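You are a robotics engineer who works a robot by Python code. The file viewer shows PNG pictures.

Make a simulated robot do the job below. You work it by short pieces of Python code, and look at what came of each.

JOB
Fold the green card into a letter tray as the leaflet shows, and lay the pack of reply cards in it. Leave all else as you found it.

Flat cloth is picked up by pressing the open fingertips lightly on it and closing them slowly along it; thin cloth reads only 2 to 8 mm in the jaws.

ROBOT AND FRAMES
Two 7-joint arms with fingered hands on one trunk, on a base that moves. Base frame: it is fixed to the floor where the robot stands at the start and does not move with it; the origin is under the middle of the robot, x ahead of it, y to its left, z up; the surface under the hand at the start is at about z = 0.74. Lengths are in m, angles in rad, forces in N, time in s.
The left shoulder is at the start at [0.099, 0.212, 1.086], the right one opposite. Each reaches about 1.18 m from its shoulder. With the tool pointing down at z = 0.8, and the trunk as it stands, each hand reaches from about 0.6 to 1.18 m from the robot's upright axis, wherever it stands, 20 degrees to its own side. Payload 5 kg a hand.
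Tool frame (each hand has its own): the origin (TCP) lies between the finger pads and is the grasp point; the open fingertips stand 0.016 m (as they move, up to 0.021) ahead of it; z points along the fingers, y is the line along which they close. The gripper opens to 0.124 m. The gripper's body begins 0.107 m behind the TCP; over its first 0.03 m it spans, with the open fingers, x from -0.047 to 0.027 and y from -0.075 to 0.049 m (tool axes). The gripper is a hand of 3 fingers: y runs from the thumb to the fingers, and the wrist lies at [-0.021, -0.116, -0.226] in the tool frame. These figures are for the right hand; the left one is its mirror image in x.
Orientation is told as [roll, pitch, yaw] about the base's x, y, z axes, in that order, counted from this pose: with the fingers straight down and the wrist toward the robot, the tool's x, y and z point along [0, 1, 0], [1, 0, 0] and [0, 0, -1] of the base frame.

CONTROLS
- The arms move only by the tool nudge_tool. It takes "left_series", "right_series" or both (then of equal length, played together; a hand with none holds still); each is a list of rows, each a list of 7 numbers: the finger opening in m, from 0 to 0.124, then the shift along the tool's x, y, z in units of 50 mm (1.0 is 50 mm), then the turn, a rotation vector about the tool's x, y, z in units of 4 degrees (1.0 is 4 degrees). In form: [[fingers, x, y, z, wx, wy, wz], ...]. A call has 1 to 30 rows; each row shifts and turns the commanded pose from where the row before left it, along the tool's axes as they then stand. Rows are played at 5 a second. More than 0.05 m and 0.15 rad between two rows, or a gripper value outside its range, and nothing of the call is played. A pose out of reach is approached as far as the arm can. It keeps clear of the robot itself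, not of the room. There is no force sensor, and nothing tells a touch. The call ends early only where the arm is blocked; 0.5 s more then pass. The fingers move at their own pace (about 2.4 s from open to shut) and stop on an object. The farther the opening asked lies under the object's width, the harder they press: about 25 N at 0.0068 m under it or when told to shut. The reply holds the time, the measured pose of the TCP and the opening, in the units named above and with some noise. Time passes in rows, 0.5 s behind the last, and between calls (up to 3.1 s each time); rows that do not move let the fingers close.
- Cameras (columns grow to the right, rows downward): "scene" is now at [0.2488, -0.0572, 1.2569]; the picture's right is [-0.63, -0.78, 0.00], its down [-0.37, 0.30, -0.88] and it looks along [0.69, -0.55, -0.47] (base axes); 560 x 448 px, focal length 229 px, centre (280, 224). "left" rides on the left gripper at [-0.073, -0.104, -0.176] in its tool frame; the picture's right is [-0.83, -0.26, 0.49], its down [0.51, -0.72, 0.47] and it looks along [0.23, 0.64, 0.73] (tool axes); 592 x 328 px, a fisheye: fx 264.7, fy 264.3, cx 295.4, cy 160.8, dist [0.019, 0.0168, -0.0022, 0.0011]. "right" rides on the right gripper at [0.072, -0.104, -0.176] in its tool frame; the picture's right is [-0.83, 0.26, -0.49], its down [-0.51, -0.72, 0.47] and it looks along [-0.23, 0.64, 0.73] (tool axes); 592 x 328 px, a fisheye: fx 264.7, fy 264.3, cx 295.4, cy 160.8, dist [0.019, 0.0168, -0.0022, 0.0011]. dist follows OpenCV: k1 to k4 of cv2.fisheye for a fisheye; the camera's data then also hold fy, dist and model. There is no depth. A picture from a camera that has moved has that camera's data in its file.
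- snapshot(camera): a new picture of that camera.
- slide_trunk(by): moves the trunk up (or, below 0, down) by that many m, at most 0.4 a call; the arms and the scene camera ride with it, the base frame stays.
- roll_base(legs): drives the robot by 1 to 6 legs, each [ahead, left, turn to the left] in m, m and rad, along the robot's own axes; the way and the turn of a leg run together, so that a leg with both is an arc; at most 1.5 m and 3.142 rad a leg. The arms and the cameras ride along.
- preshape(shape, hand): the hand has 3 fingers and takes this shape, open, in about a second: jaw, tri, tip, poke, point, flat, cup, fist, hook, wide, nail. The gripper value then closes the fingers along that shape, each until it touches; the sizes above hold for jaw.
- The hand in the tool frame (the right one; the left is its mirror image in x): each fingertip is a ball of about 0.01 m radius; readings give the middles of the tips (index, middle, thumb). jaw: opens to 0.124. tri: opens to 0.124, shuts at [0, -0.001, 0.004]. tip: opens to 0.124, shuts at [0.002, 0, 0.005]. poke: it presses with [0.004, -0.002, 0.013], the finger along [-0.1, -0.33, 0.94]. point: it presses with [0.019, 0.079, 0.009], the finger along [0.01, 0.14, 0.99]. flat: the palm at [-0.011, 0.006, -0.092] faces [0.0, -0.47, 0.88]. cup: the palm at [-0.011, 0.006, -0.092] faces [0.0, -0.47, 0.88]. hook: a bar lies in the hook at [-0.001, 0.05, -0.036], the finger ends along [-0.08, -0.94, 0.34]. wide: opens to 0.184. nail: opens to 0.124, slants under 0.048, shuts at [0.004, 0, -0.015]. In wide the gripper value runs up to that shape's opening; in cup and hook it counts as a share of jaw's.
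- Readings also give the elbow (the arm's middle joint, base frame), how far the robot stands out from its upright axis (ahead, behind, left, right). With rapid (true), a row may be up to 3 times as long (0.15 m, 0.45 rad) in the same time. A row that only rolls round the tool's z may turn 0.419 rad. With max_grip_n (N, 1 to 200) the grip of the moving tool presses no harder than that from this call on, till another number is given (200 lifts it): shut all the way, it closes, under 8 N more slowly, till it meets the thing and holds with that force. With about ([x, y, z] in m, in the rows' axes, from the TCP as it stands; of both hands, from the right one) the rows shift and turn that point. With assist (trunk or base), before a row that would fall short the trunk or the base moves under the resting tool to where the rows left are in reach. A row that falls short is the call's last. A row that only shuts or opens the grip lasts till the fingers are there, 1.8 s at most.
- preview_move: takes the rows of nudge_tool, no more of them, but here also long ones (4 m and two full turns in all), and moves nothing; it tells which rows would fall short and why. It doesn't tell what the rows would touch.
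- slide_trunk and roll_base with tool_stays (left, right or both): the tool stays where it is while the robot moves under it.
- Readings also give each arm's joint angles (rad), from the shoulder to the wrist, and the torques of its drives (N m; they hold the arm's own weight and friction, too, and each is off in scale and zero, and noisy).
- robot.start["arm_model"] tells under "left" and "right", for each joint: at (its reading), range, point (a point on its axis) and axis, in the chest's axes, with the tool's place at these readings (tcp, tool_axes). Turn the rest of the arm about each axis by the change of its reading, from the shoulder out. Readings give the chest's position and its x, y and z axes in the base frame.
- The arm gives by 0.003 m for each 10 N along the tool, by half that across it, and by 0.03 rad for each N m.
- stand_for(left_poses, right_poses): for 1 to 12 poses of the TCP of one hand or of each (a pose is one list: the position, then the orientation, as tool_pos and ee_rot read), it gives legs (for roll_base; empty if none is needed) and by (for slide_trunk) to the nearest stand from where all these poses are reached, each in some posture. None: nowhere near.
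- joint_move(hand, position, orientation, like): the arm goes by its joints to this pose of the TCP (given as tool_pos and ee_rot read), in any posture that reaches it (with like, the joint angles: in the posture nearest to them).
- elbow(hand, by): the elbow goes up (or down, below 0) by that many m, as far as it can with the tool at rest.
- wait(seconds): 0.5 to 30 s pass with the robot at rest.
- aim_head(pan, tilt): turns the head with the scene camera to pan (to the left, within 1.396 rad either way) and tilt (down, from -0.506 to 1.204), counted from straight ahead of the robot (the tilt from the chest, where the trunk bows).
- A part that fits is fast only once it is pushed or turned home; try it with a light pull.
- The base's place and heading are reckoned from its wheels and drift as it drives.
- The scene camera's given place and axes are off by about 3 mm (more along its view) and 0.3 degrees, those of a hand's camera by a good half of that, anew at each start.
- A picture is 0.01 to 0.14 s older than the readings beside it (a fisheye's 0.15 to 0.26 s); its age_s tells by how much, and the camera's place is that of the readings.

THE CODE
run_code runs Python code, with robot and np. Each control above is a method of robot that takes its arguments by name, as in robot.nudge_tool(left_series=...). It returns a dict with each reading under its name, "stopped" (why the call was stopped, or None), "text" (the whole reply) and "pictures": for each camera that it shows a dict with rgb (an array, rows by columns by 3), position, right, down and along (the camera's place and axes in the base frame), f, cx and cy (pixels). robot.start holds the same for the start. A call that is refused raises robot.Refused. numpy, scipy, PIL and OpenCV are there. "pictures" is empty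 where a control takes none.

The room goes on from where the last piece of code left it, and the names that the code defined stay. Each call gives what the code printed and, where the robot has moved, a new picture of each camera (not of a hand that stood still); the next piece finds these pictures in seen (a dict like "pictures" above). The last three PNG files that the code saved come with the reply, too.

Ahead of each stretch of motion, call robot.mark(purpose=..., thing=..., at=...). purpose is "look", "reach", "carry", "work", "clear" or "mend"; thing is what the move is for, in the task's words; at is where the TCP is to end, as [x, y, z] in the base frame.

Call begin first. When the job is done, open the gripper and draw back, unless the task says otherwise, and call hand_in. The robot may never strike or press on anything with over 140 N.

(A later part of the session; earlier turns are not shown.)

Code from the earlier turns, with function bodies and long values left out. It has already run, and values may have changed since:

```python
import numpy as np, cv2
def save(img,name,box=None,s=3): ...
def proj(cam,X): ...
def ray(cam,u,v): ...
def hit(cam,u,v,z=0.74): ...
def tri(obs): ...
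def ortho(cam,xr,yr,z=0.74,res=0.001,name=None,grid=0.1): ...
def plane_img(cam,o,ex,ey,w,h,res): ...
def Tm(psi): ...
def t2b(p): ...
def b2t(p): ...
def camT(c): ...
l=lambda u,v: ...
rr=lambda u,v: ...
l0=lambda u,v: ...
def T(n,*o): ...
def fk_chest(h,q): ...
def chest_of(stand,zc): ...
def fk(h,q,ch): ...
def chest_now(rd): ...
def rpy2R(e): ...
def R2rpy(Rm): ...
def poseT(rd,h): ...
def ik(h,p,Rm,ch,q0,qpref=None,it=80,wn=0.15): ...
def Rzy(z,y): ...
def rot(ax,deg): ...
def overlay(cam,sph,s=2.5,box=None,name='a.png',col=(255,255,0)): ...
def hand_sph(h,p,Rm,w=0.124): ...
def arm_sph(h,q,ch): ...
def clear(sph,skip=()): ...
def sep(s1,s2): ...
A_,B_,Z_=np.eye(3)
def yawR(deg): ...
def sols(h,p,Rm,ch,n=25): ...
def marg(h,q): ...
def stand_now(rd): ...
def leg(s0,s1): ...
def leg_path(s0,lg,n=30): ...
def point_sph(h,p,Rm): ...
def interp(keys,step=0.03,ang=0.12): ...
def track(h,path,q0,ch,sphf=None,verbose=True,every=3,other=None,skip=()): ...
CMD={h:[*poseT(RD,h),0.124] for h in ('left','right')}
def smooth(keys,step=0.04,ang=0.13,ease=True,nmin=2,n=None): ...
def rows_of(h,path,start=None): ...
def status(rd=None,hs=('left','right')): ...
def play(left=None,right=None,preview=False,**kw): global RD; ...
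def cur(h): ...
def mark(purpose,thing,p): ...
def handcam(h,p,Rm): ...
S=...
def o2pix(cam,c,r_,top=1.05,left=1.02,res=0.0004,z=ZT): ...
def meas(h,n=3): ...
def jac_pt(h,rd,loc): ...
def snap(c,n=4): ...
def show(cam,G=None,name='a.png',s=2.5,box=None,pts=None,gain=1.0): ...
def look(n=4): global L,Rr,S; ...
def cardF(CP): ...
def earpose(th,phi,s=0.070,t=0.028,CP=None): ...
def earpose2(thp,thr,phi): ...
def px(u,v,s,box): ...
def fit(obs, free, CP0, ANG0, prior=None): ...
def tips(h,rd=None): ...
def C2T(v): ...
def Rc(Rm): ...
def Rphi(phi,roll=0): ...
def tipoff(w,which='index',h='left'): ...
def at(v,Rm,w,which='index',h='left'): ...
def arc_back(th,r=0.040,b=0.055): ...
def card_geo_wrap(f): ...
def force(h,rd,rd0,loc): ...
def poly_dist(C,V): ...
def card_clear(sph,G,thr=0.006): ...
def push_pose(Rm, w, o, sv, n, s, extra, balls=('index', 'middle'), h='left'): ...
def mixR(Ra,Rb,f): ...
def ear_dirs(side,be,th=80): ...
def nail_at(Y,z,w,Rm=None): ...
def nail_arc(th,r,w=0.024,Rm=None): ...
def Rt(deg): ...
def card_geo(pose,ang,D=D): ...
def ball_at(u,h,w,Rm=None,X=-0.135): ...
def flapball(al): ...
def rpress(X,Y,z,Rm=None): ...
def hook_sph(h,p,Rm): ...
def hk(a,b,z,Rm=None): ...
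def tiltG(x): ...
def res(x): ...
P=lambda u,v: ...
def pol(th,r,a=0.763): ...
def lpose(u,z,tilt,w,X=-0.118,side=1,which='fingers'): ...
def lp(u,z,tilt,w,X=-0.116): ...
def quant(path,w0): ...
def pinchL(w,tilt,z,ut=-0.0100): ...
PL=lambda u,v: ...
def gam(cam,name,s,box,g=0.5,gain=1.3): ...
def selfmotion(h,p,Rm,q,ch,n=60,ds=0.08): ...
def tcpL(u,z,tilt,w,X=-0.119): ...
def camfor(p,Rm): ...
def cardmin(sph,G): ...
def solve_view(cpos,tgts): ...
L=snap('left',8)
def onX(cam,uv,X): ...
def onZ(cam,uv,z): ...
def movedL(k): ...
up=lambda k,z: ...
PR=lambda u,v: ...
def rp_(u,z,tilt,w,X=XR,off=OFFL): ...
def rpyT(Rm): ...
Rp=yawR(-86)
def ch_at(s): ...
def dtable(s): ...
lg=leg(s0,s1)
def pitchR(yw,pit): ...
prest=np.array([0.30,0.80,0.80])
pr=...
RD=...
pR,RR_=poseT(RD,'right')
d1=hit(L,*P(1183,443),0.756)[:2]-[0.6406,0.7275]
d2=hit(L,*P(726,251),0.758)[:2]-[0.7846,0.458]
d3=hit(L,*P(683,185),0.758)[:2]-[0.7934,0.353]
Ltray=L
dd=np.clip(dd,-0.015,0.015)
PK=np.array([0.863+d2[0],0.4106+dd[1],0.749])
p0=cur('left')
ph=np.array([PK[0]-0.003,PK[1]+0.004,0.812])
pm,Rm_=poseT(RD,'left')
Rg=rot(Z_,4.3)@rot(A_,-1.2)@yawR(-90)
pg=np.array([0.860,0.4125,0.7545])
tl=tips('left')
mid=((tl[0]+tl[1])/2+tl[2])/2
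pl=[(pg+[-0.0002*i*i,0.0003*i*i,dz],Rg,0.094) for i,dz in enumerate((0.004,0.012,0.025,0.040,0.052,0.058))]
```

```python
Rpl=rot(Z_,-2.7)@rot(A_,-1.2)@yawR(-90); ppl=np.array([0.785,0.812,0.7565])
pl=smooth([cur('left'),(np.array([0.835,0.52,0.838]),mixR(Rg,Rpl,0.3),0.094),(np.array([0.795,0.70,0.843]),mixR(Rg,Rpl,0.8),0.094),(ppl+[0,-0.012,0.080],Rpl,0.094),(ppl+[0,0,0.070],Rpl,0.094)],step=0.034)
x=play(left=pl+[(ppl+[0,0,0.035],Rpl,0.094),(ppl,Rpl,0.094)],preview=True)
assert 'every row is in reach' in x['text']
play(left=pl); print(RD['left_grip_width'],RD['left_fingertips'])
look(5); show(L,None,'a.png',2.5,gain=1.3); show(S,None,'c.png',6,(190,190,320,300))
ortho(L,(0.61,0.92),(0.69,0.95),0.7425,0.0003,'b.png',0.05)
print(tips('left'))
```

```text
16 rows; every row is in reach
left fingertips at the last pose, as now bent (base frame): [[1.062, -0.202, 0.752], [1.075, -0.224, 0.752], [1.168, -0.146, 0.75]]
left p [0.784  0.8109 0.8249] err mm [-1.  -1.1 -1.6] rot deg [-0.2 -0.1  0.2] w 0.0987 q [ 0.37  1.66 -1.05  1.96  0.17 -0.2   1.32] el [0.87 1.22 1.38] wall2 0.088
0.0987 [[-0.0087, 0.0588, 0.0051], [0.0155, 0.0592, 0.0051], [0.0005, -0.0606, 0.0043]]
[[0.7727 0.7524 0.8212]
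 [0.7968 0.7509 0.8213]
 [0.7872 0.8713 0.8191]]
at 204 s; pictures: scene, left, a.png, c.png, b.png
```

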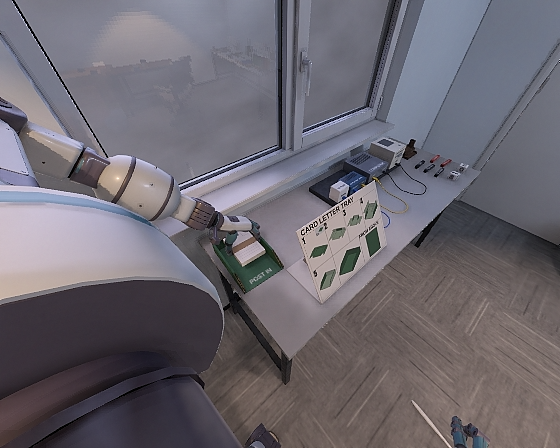

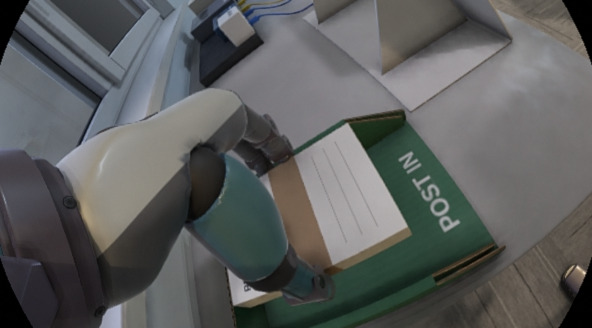

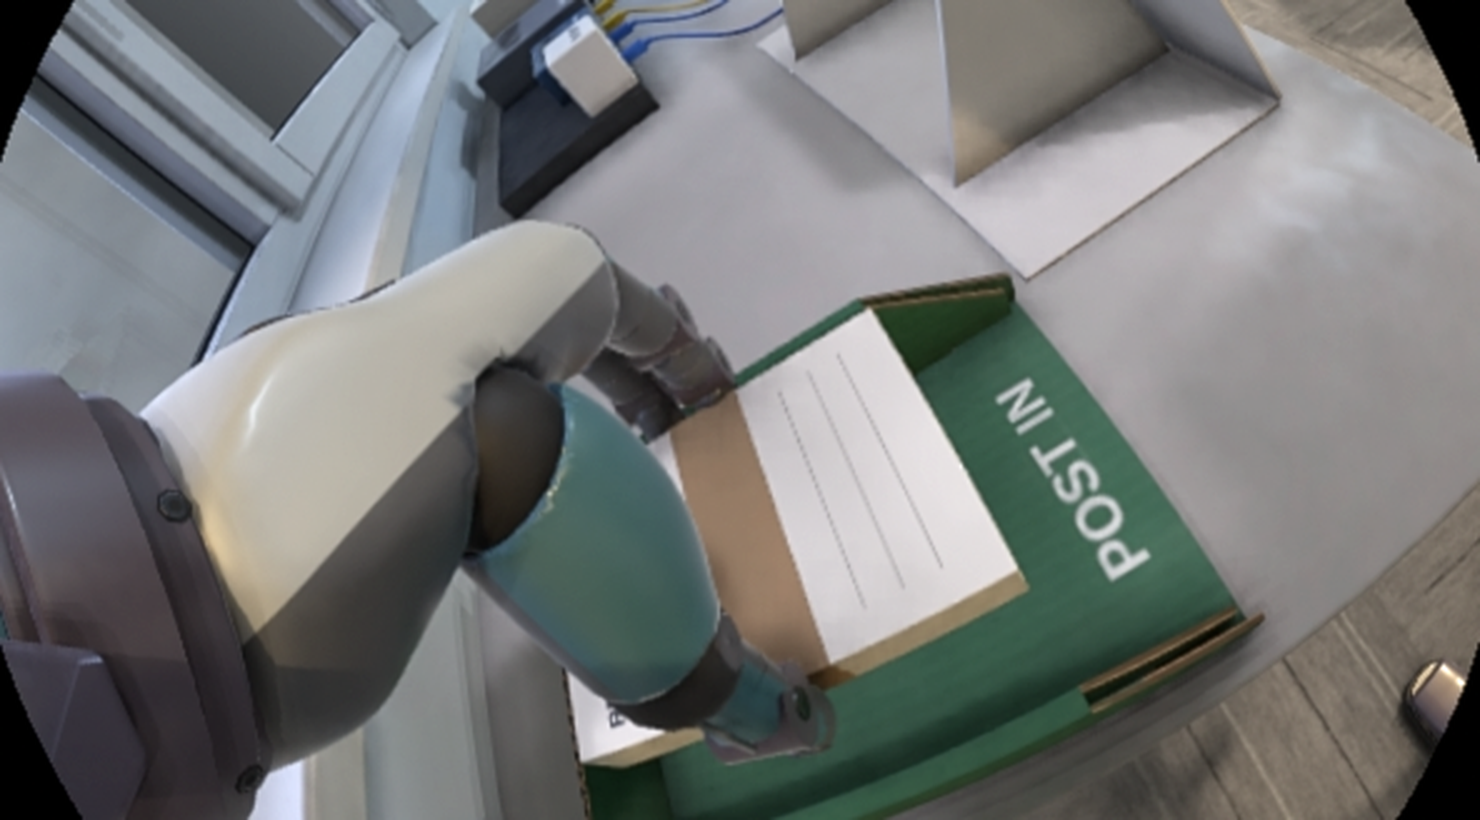

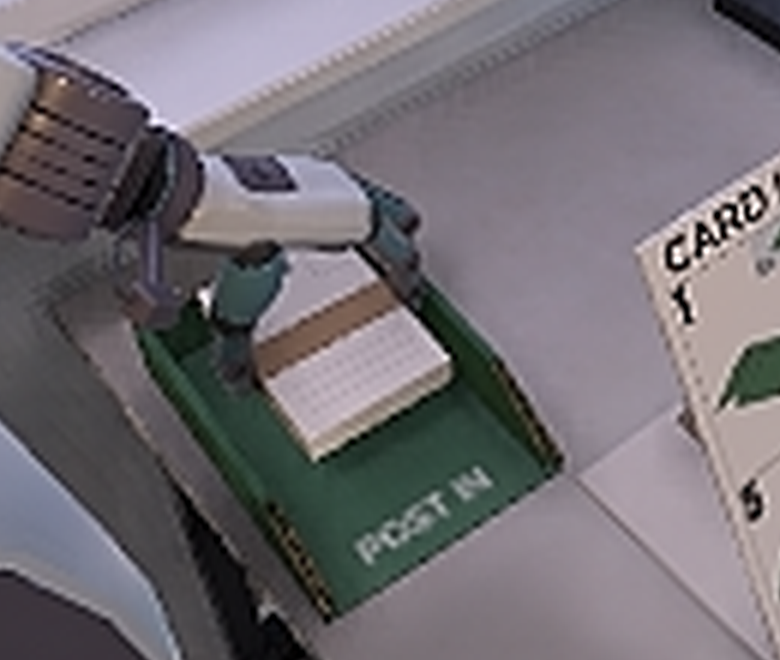

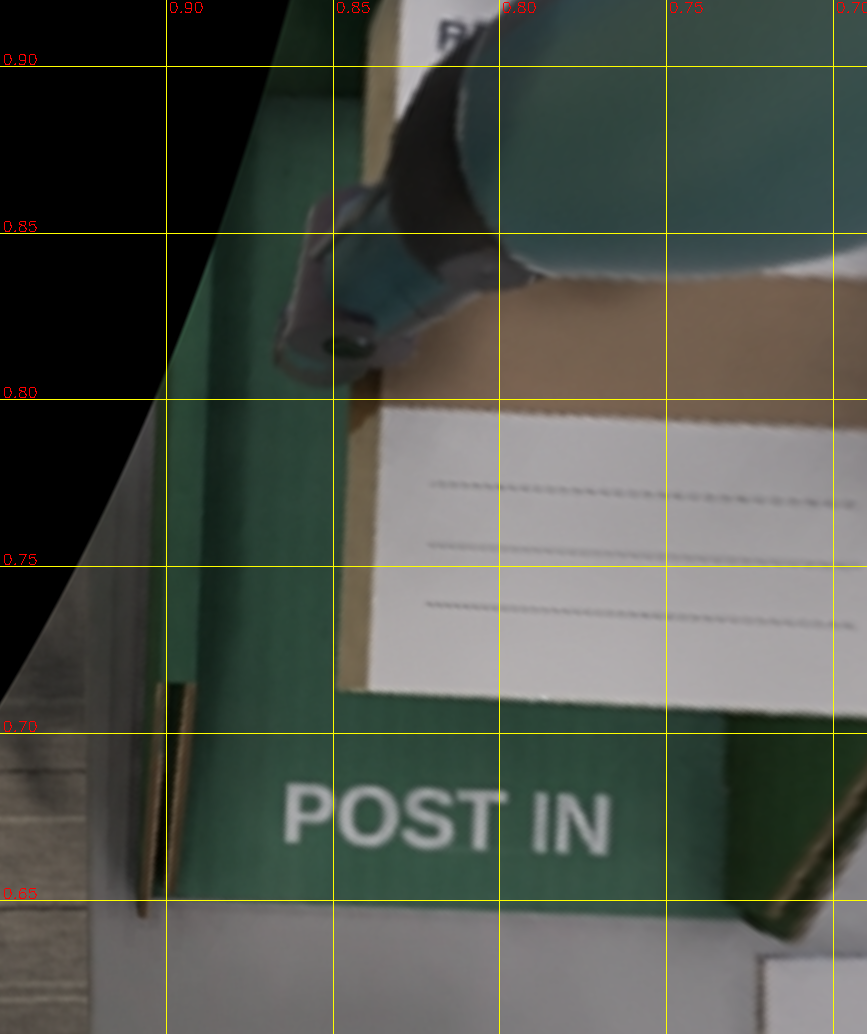

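```python
Rpl=rot(Z_,-2.3)@rot(A_,-1.2)@yawR(-90); ppl=np.array([0.787,0.8132,0.7565])
pl=[(ppl+[0,0,dz],Rpl,0.094) for dz in (0.062,0.048,0.033,0.020,0.010,0.004,0.001,0.0)]
mark('carry','pack of reply cards (lay it in the tray)',ppl)
play(left=pl); print(RD['left_grip_width'],tips('left'))
look(2); show(L,None,'a.png',2.5,gain=1.3)
assert poseT(RD,'left')[0][2]<0.7605
mark('clear','pack of reply cards',ppl+[0,0,0.10])
play(left=[(ppl,Rpl,0.110)]*3); print(RD['left_grip_width'],RD['left_fingertips'])
assert RD['left_grip_width']>0.1035
pl=[(ppl+[0,0,dz],Rpl,w) for dz,w in ((0.005,0.110),(0.016,0.110),(0.034,0.110),(0.055,0.110),(0.078,0.116),(0.097,0.124),(0.105,0.124))]
play(left=pl)
look(5); show(L,None,'b.png',2.5,gain=1.3); show(S,None,'c.png',6,(190,190,320,300))
```

```text
left p [0.7885 0.8158 0.7577] err mm [1.5 2.6 1.2] rot deg [ 0.3 -0.1 -0.2] w 0.0981 q [ 0.39  1.55 -1.13  1.84 -0.02 -0.19  1.44] el [0.87 1.21 1.33] wall2 0.089
0.0981 [[0.7773 0.7573 0.7535]
 [0.8014 0.7559 0.7535]
 [0.791  0.8768 0.7537]]
left p [0.7884 0.8165 0.7573] err mm [1.4 3.3 0.8] rot deg [ 0.  -0.2 -0.2] w 0.1124 q [ 0.39  1.55 -1.12  1.84 -0.04 -0.19  1.46] el [0.87 1.21 1.32] wall2 0.089
0.1124 [[-0.0083, 0.0615, 0.0055], [0.0149, 0.0652, 0.0051], [-0.0005, -0.0661, 0.0038]]
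left p [0.789  0.8137 0.8605] err mm [ 2.   0.5 -1. ] rot deg [-0.  -0.3 -0.2] w 0.1165 q [ 0.36  1.74 -1.02  2.01  0.24 -0.19  1.28] el [0.87 1.22 1.42] wall2 0.092
at 211 s; pictures: scene, left, a.png, b.png, c.png
```

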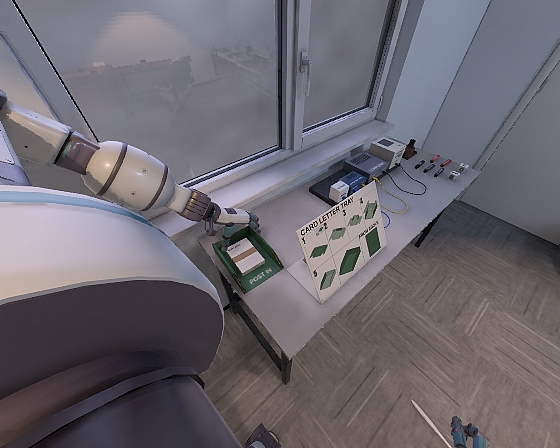

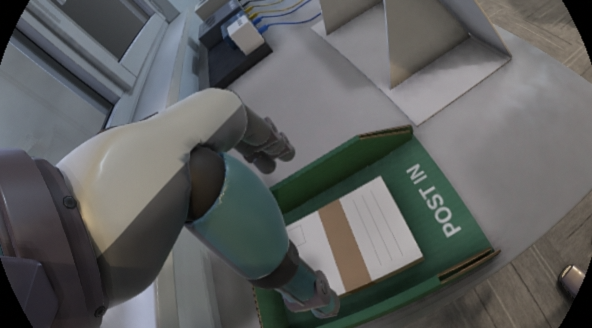

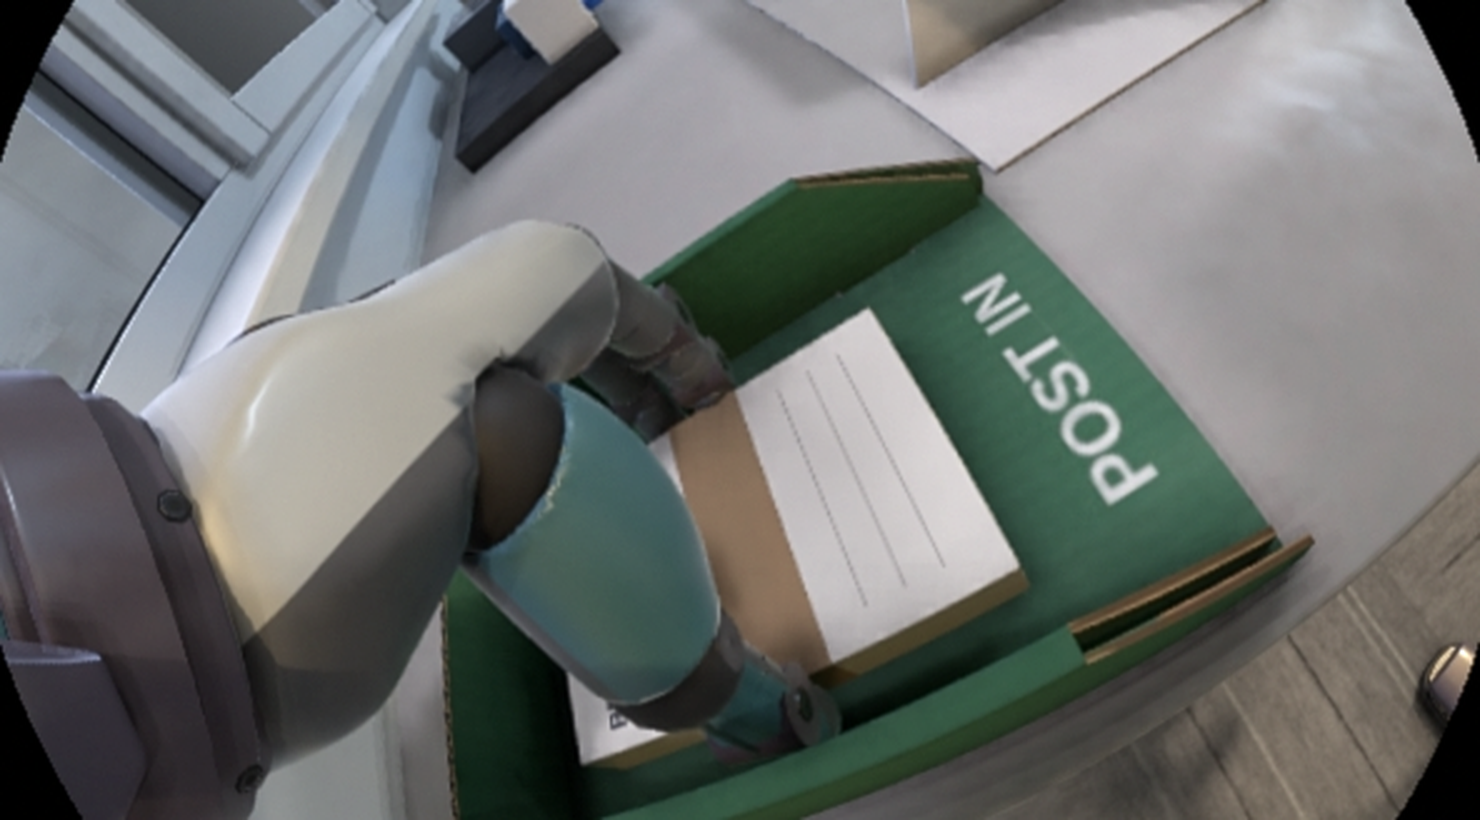

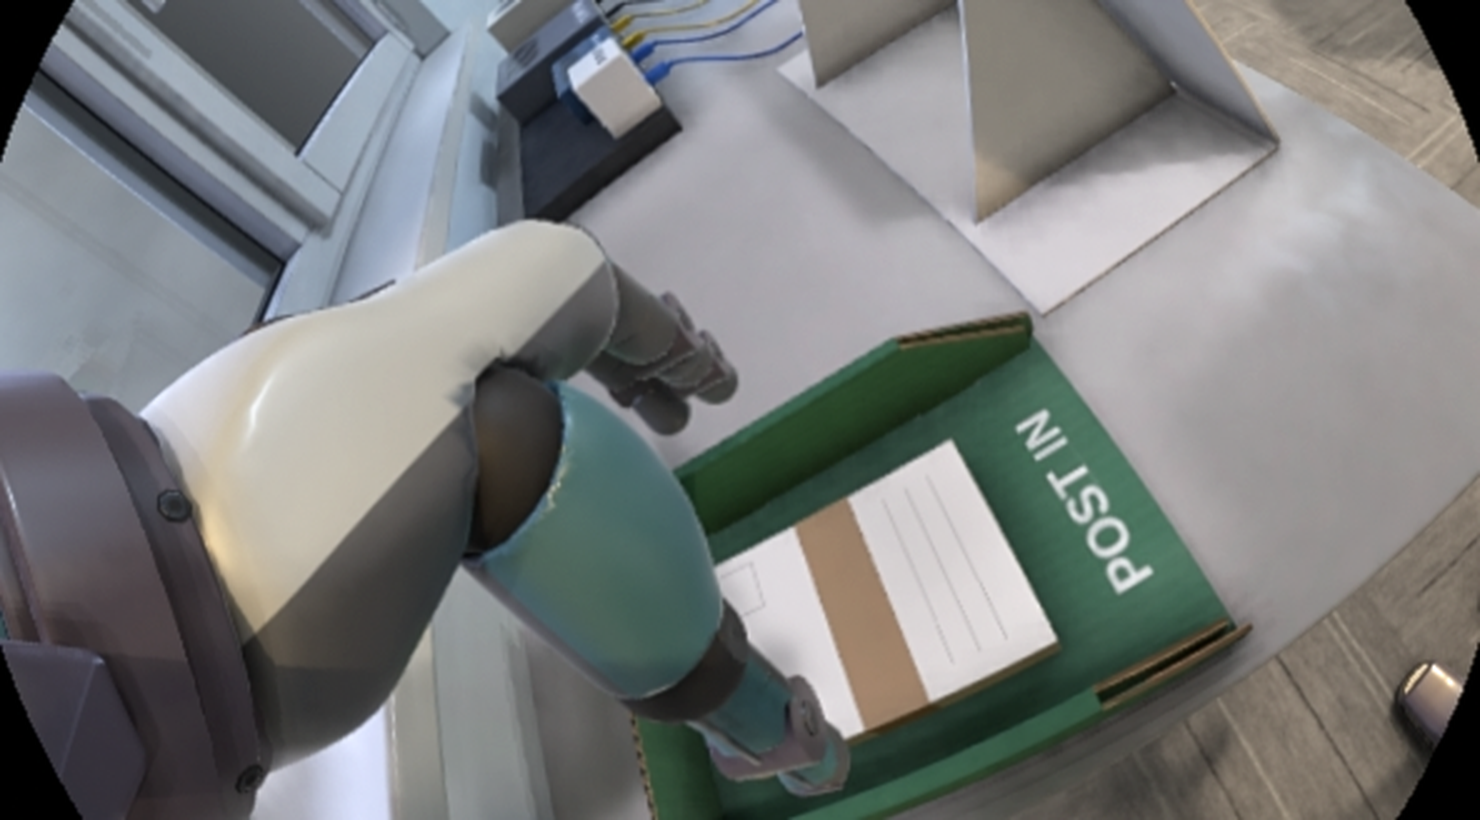

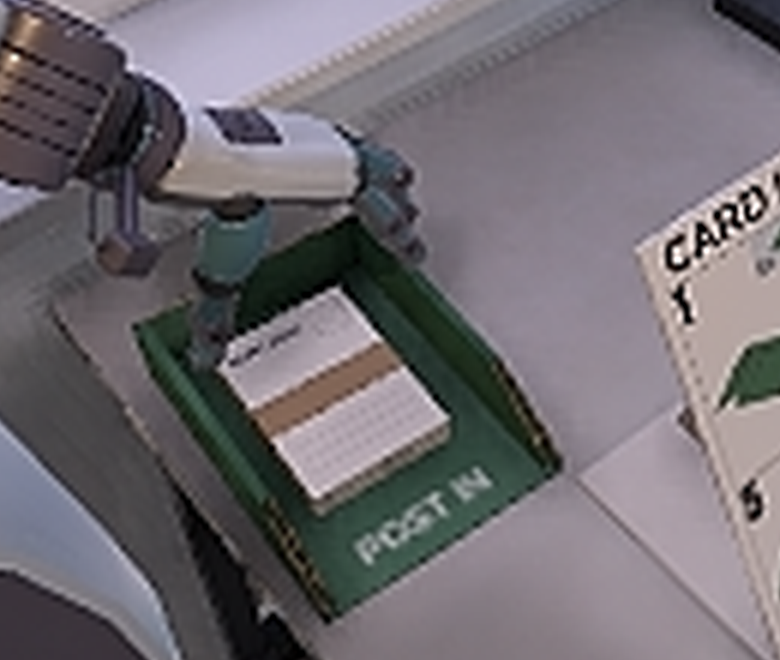

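```python
L=snap('left',12)
ortho(L,(0.635,0.74),(0.87,0.935),0.757,0.0001,'a.png',0.01)
ortho(Ltray,(0.63,0.735),(0.70,0.765),0.757,0.0001,'b.png',0.01)
pend=np.array([0.665,0.86,0.905]); Rend=yawR(-80)
pl=smooth([cur('left'),(np.array([0.755,0.825,0.888]),mixR(Rpl,Rend,0.25),0.124),(pend,Rend,0.124)],step=0.035)
track('left',pl,np.array(RD['left_joint angles']),chest_now(RD),every=2)
x=play(left=pl,preview=True)
```

```text
0 [0.781 0.815 0.868] [ 0.38  1.75 -1.03  2.04  0.24 -0.22  1.31] e0.000 m0.47 wall2 0.092 el [0.87 1.22 1.42] 
2 [0.743 0.83  0.892] [ 0.46  1.79 -1.11  2.18  0.19 -0.35  1.42] e0.000 m0.34 wall2 0.096 el [0.87 1.23 1.44] 
4 [0.693 0.849 0.903] [ 0.51  1.79 -1.17  2.32  0.14 -0.55  1.54] e0.000 m0.19 wall2 0.096 el [0.87 1.24 1.44] 
6 [0.665 0.86  0.905] [ 0.52  1.77 -1.19  2.39  0.11 -0.66  1.59] e0.000 m0.12 wall2 0.095 el [0.87 1.24 1.43] 
7 rows; every row is in reach
left fingertips at the last pose, as now bent (base frame): [[1.031, -0.095, 0.9], [1.048, -0.112, 0.899], [1.138, -0.001, 0.902]]
at 215 s; pictures: scene, a.png, b.png
```

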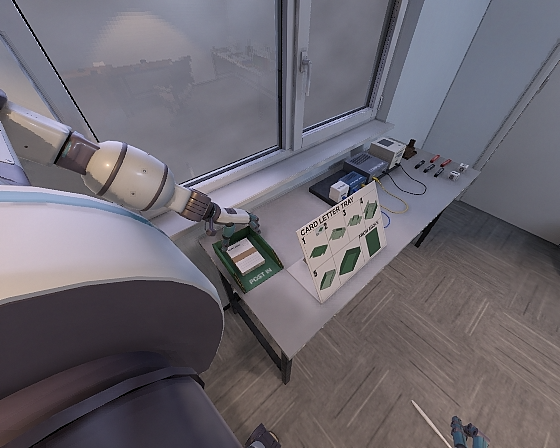

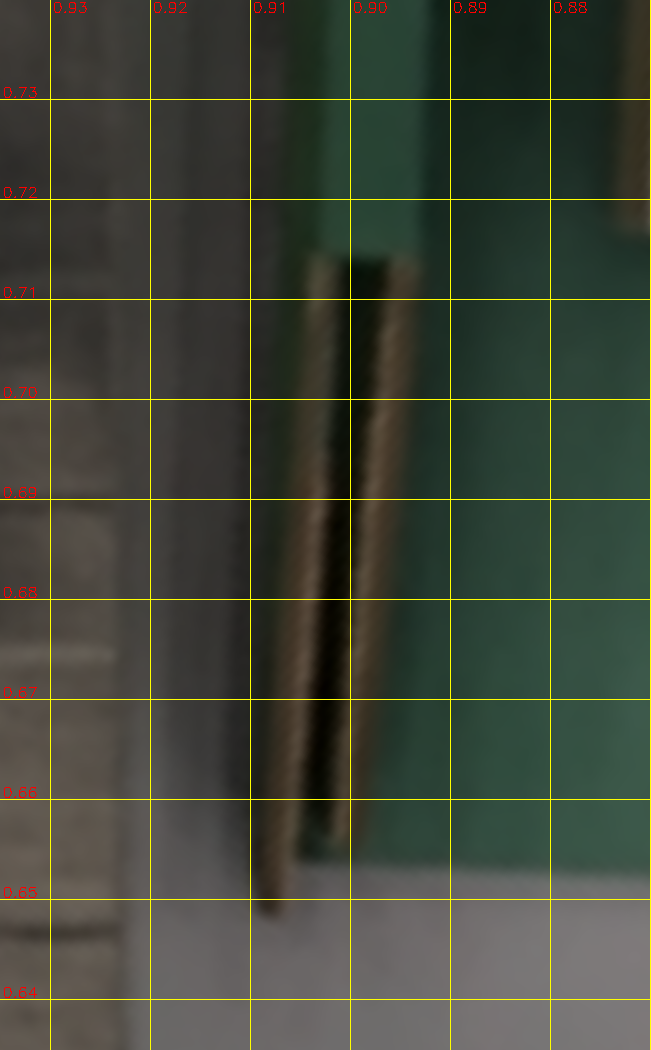

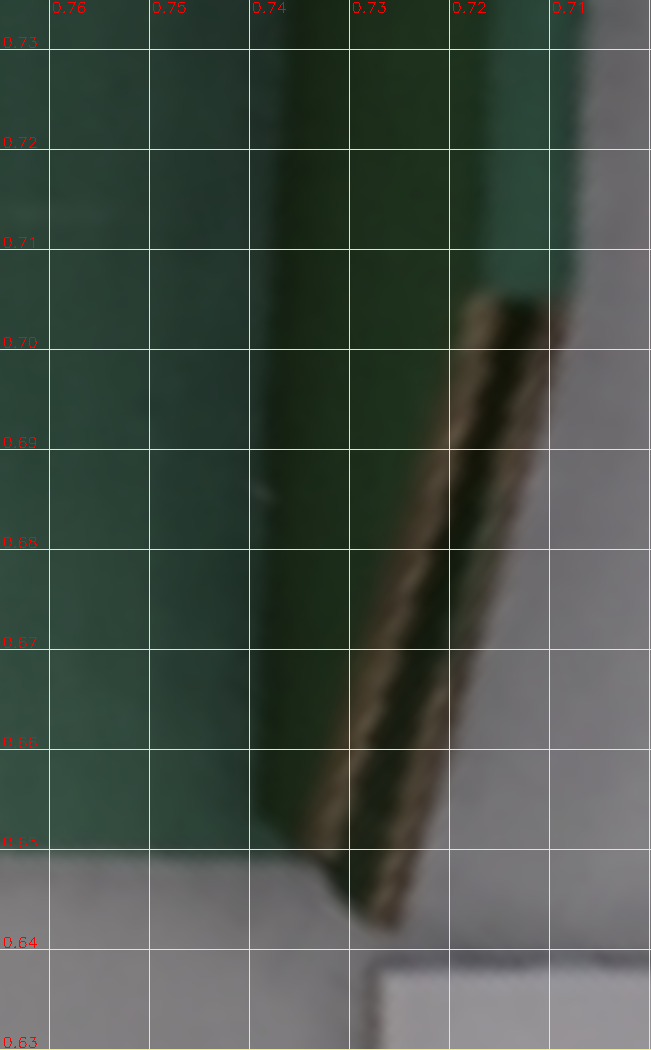

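```python
mark('clear','letter tray with the pack of reply cards',pend)
play(left=pl)
look(6)
show(L,None,'a.png',2.5,gain=1.3); show(S,None,'b.png',2.5); show(S,None,'c.png',6,(190,190,320,300))
print(RD['left_grip_width'],RD['right_grip_width'],RD['left_shape'],RD['right_shape'])
```

```text
left p [0.6671 0.8619 0.9034] err mm [ 2.1  1.9 -1.6] rot deg [-0.2 -0.4 -0.1] w 0.1165 q [ 0.57  1.77 -1.23  2.4   0.09 -0.67  1.59] el [0.87 1.24 1.42] wall2 0.096
0.1165 0.1177 jaw jaw
at 218 s; pictures: scene, left, a.png, b.png, c.png
```

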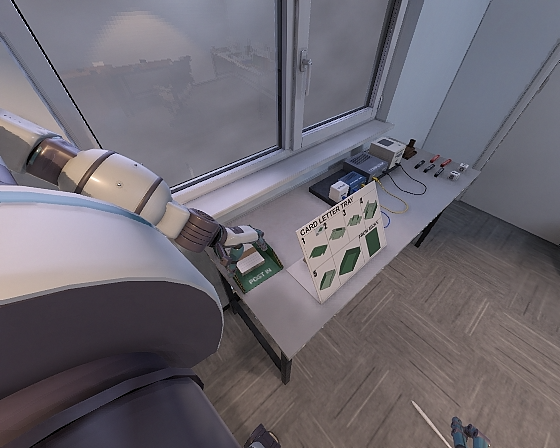

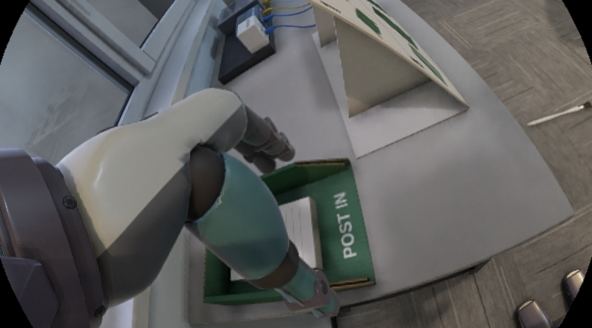

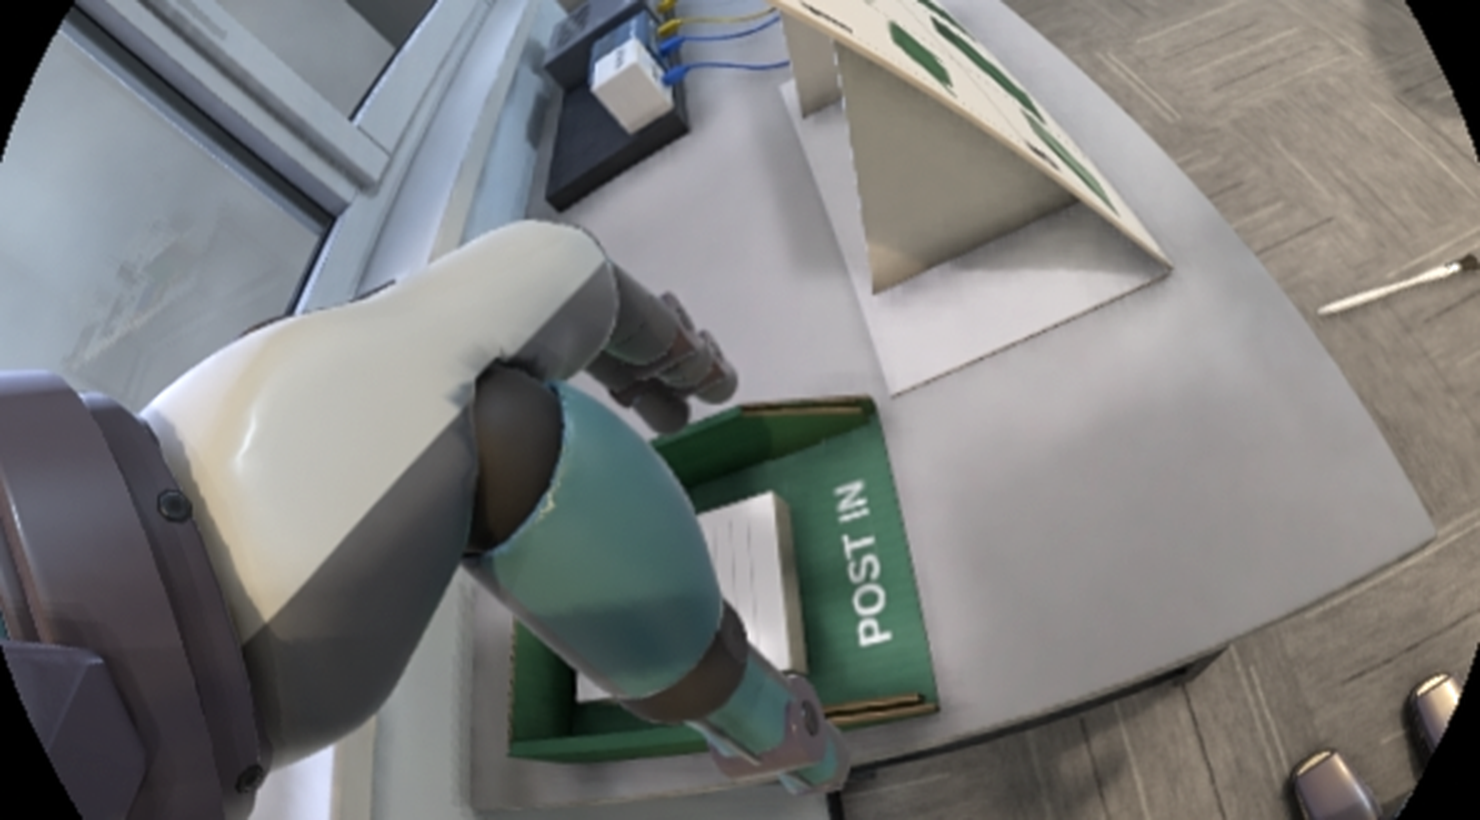

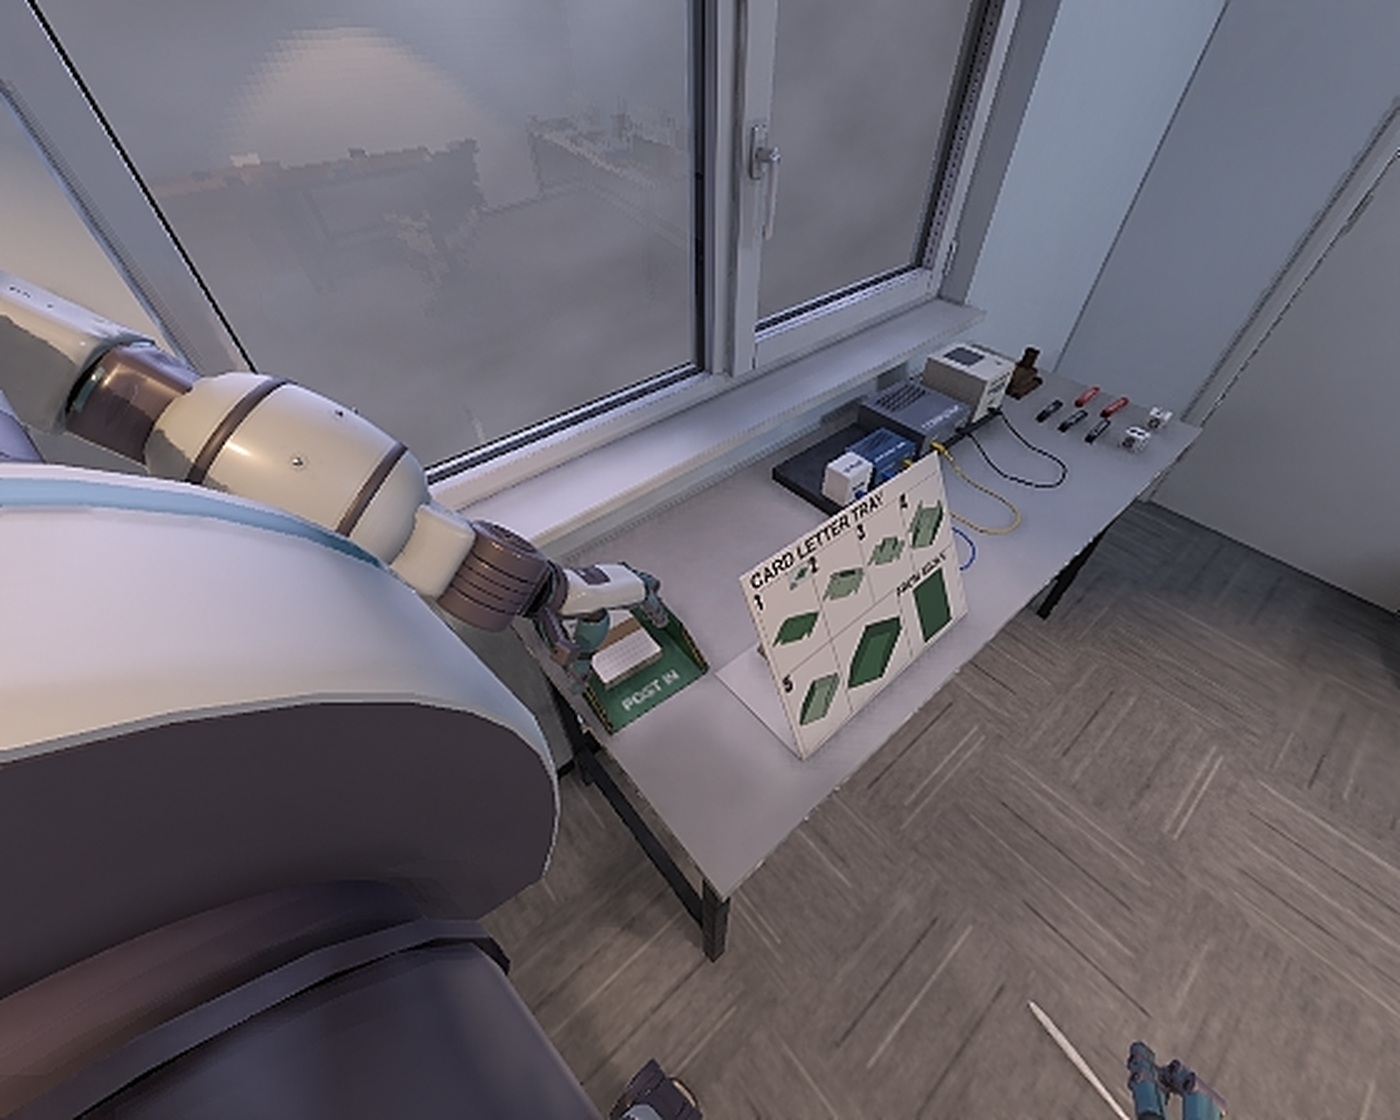

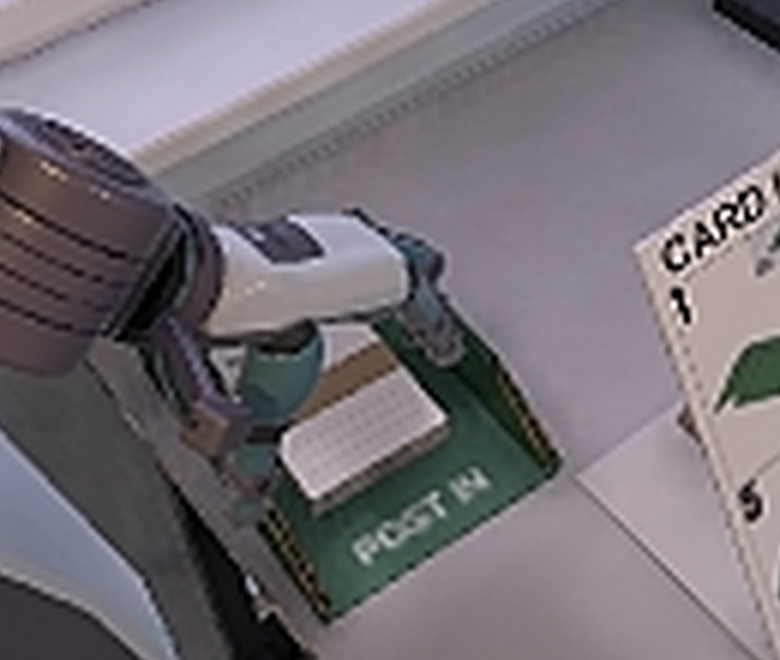

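Request:
hand_in()

```text
Handed in.
```

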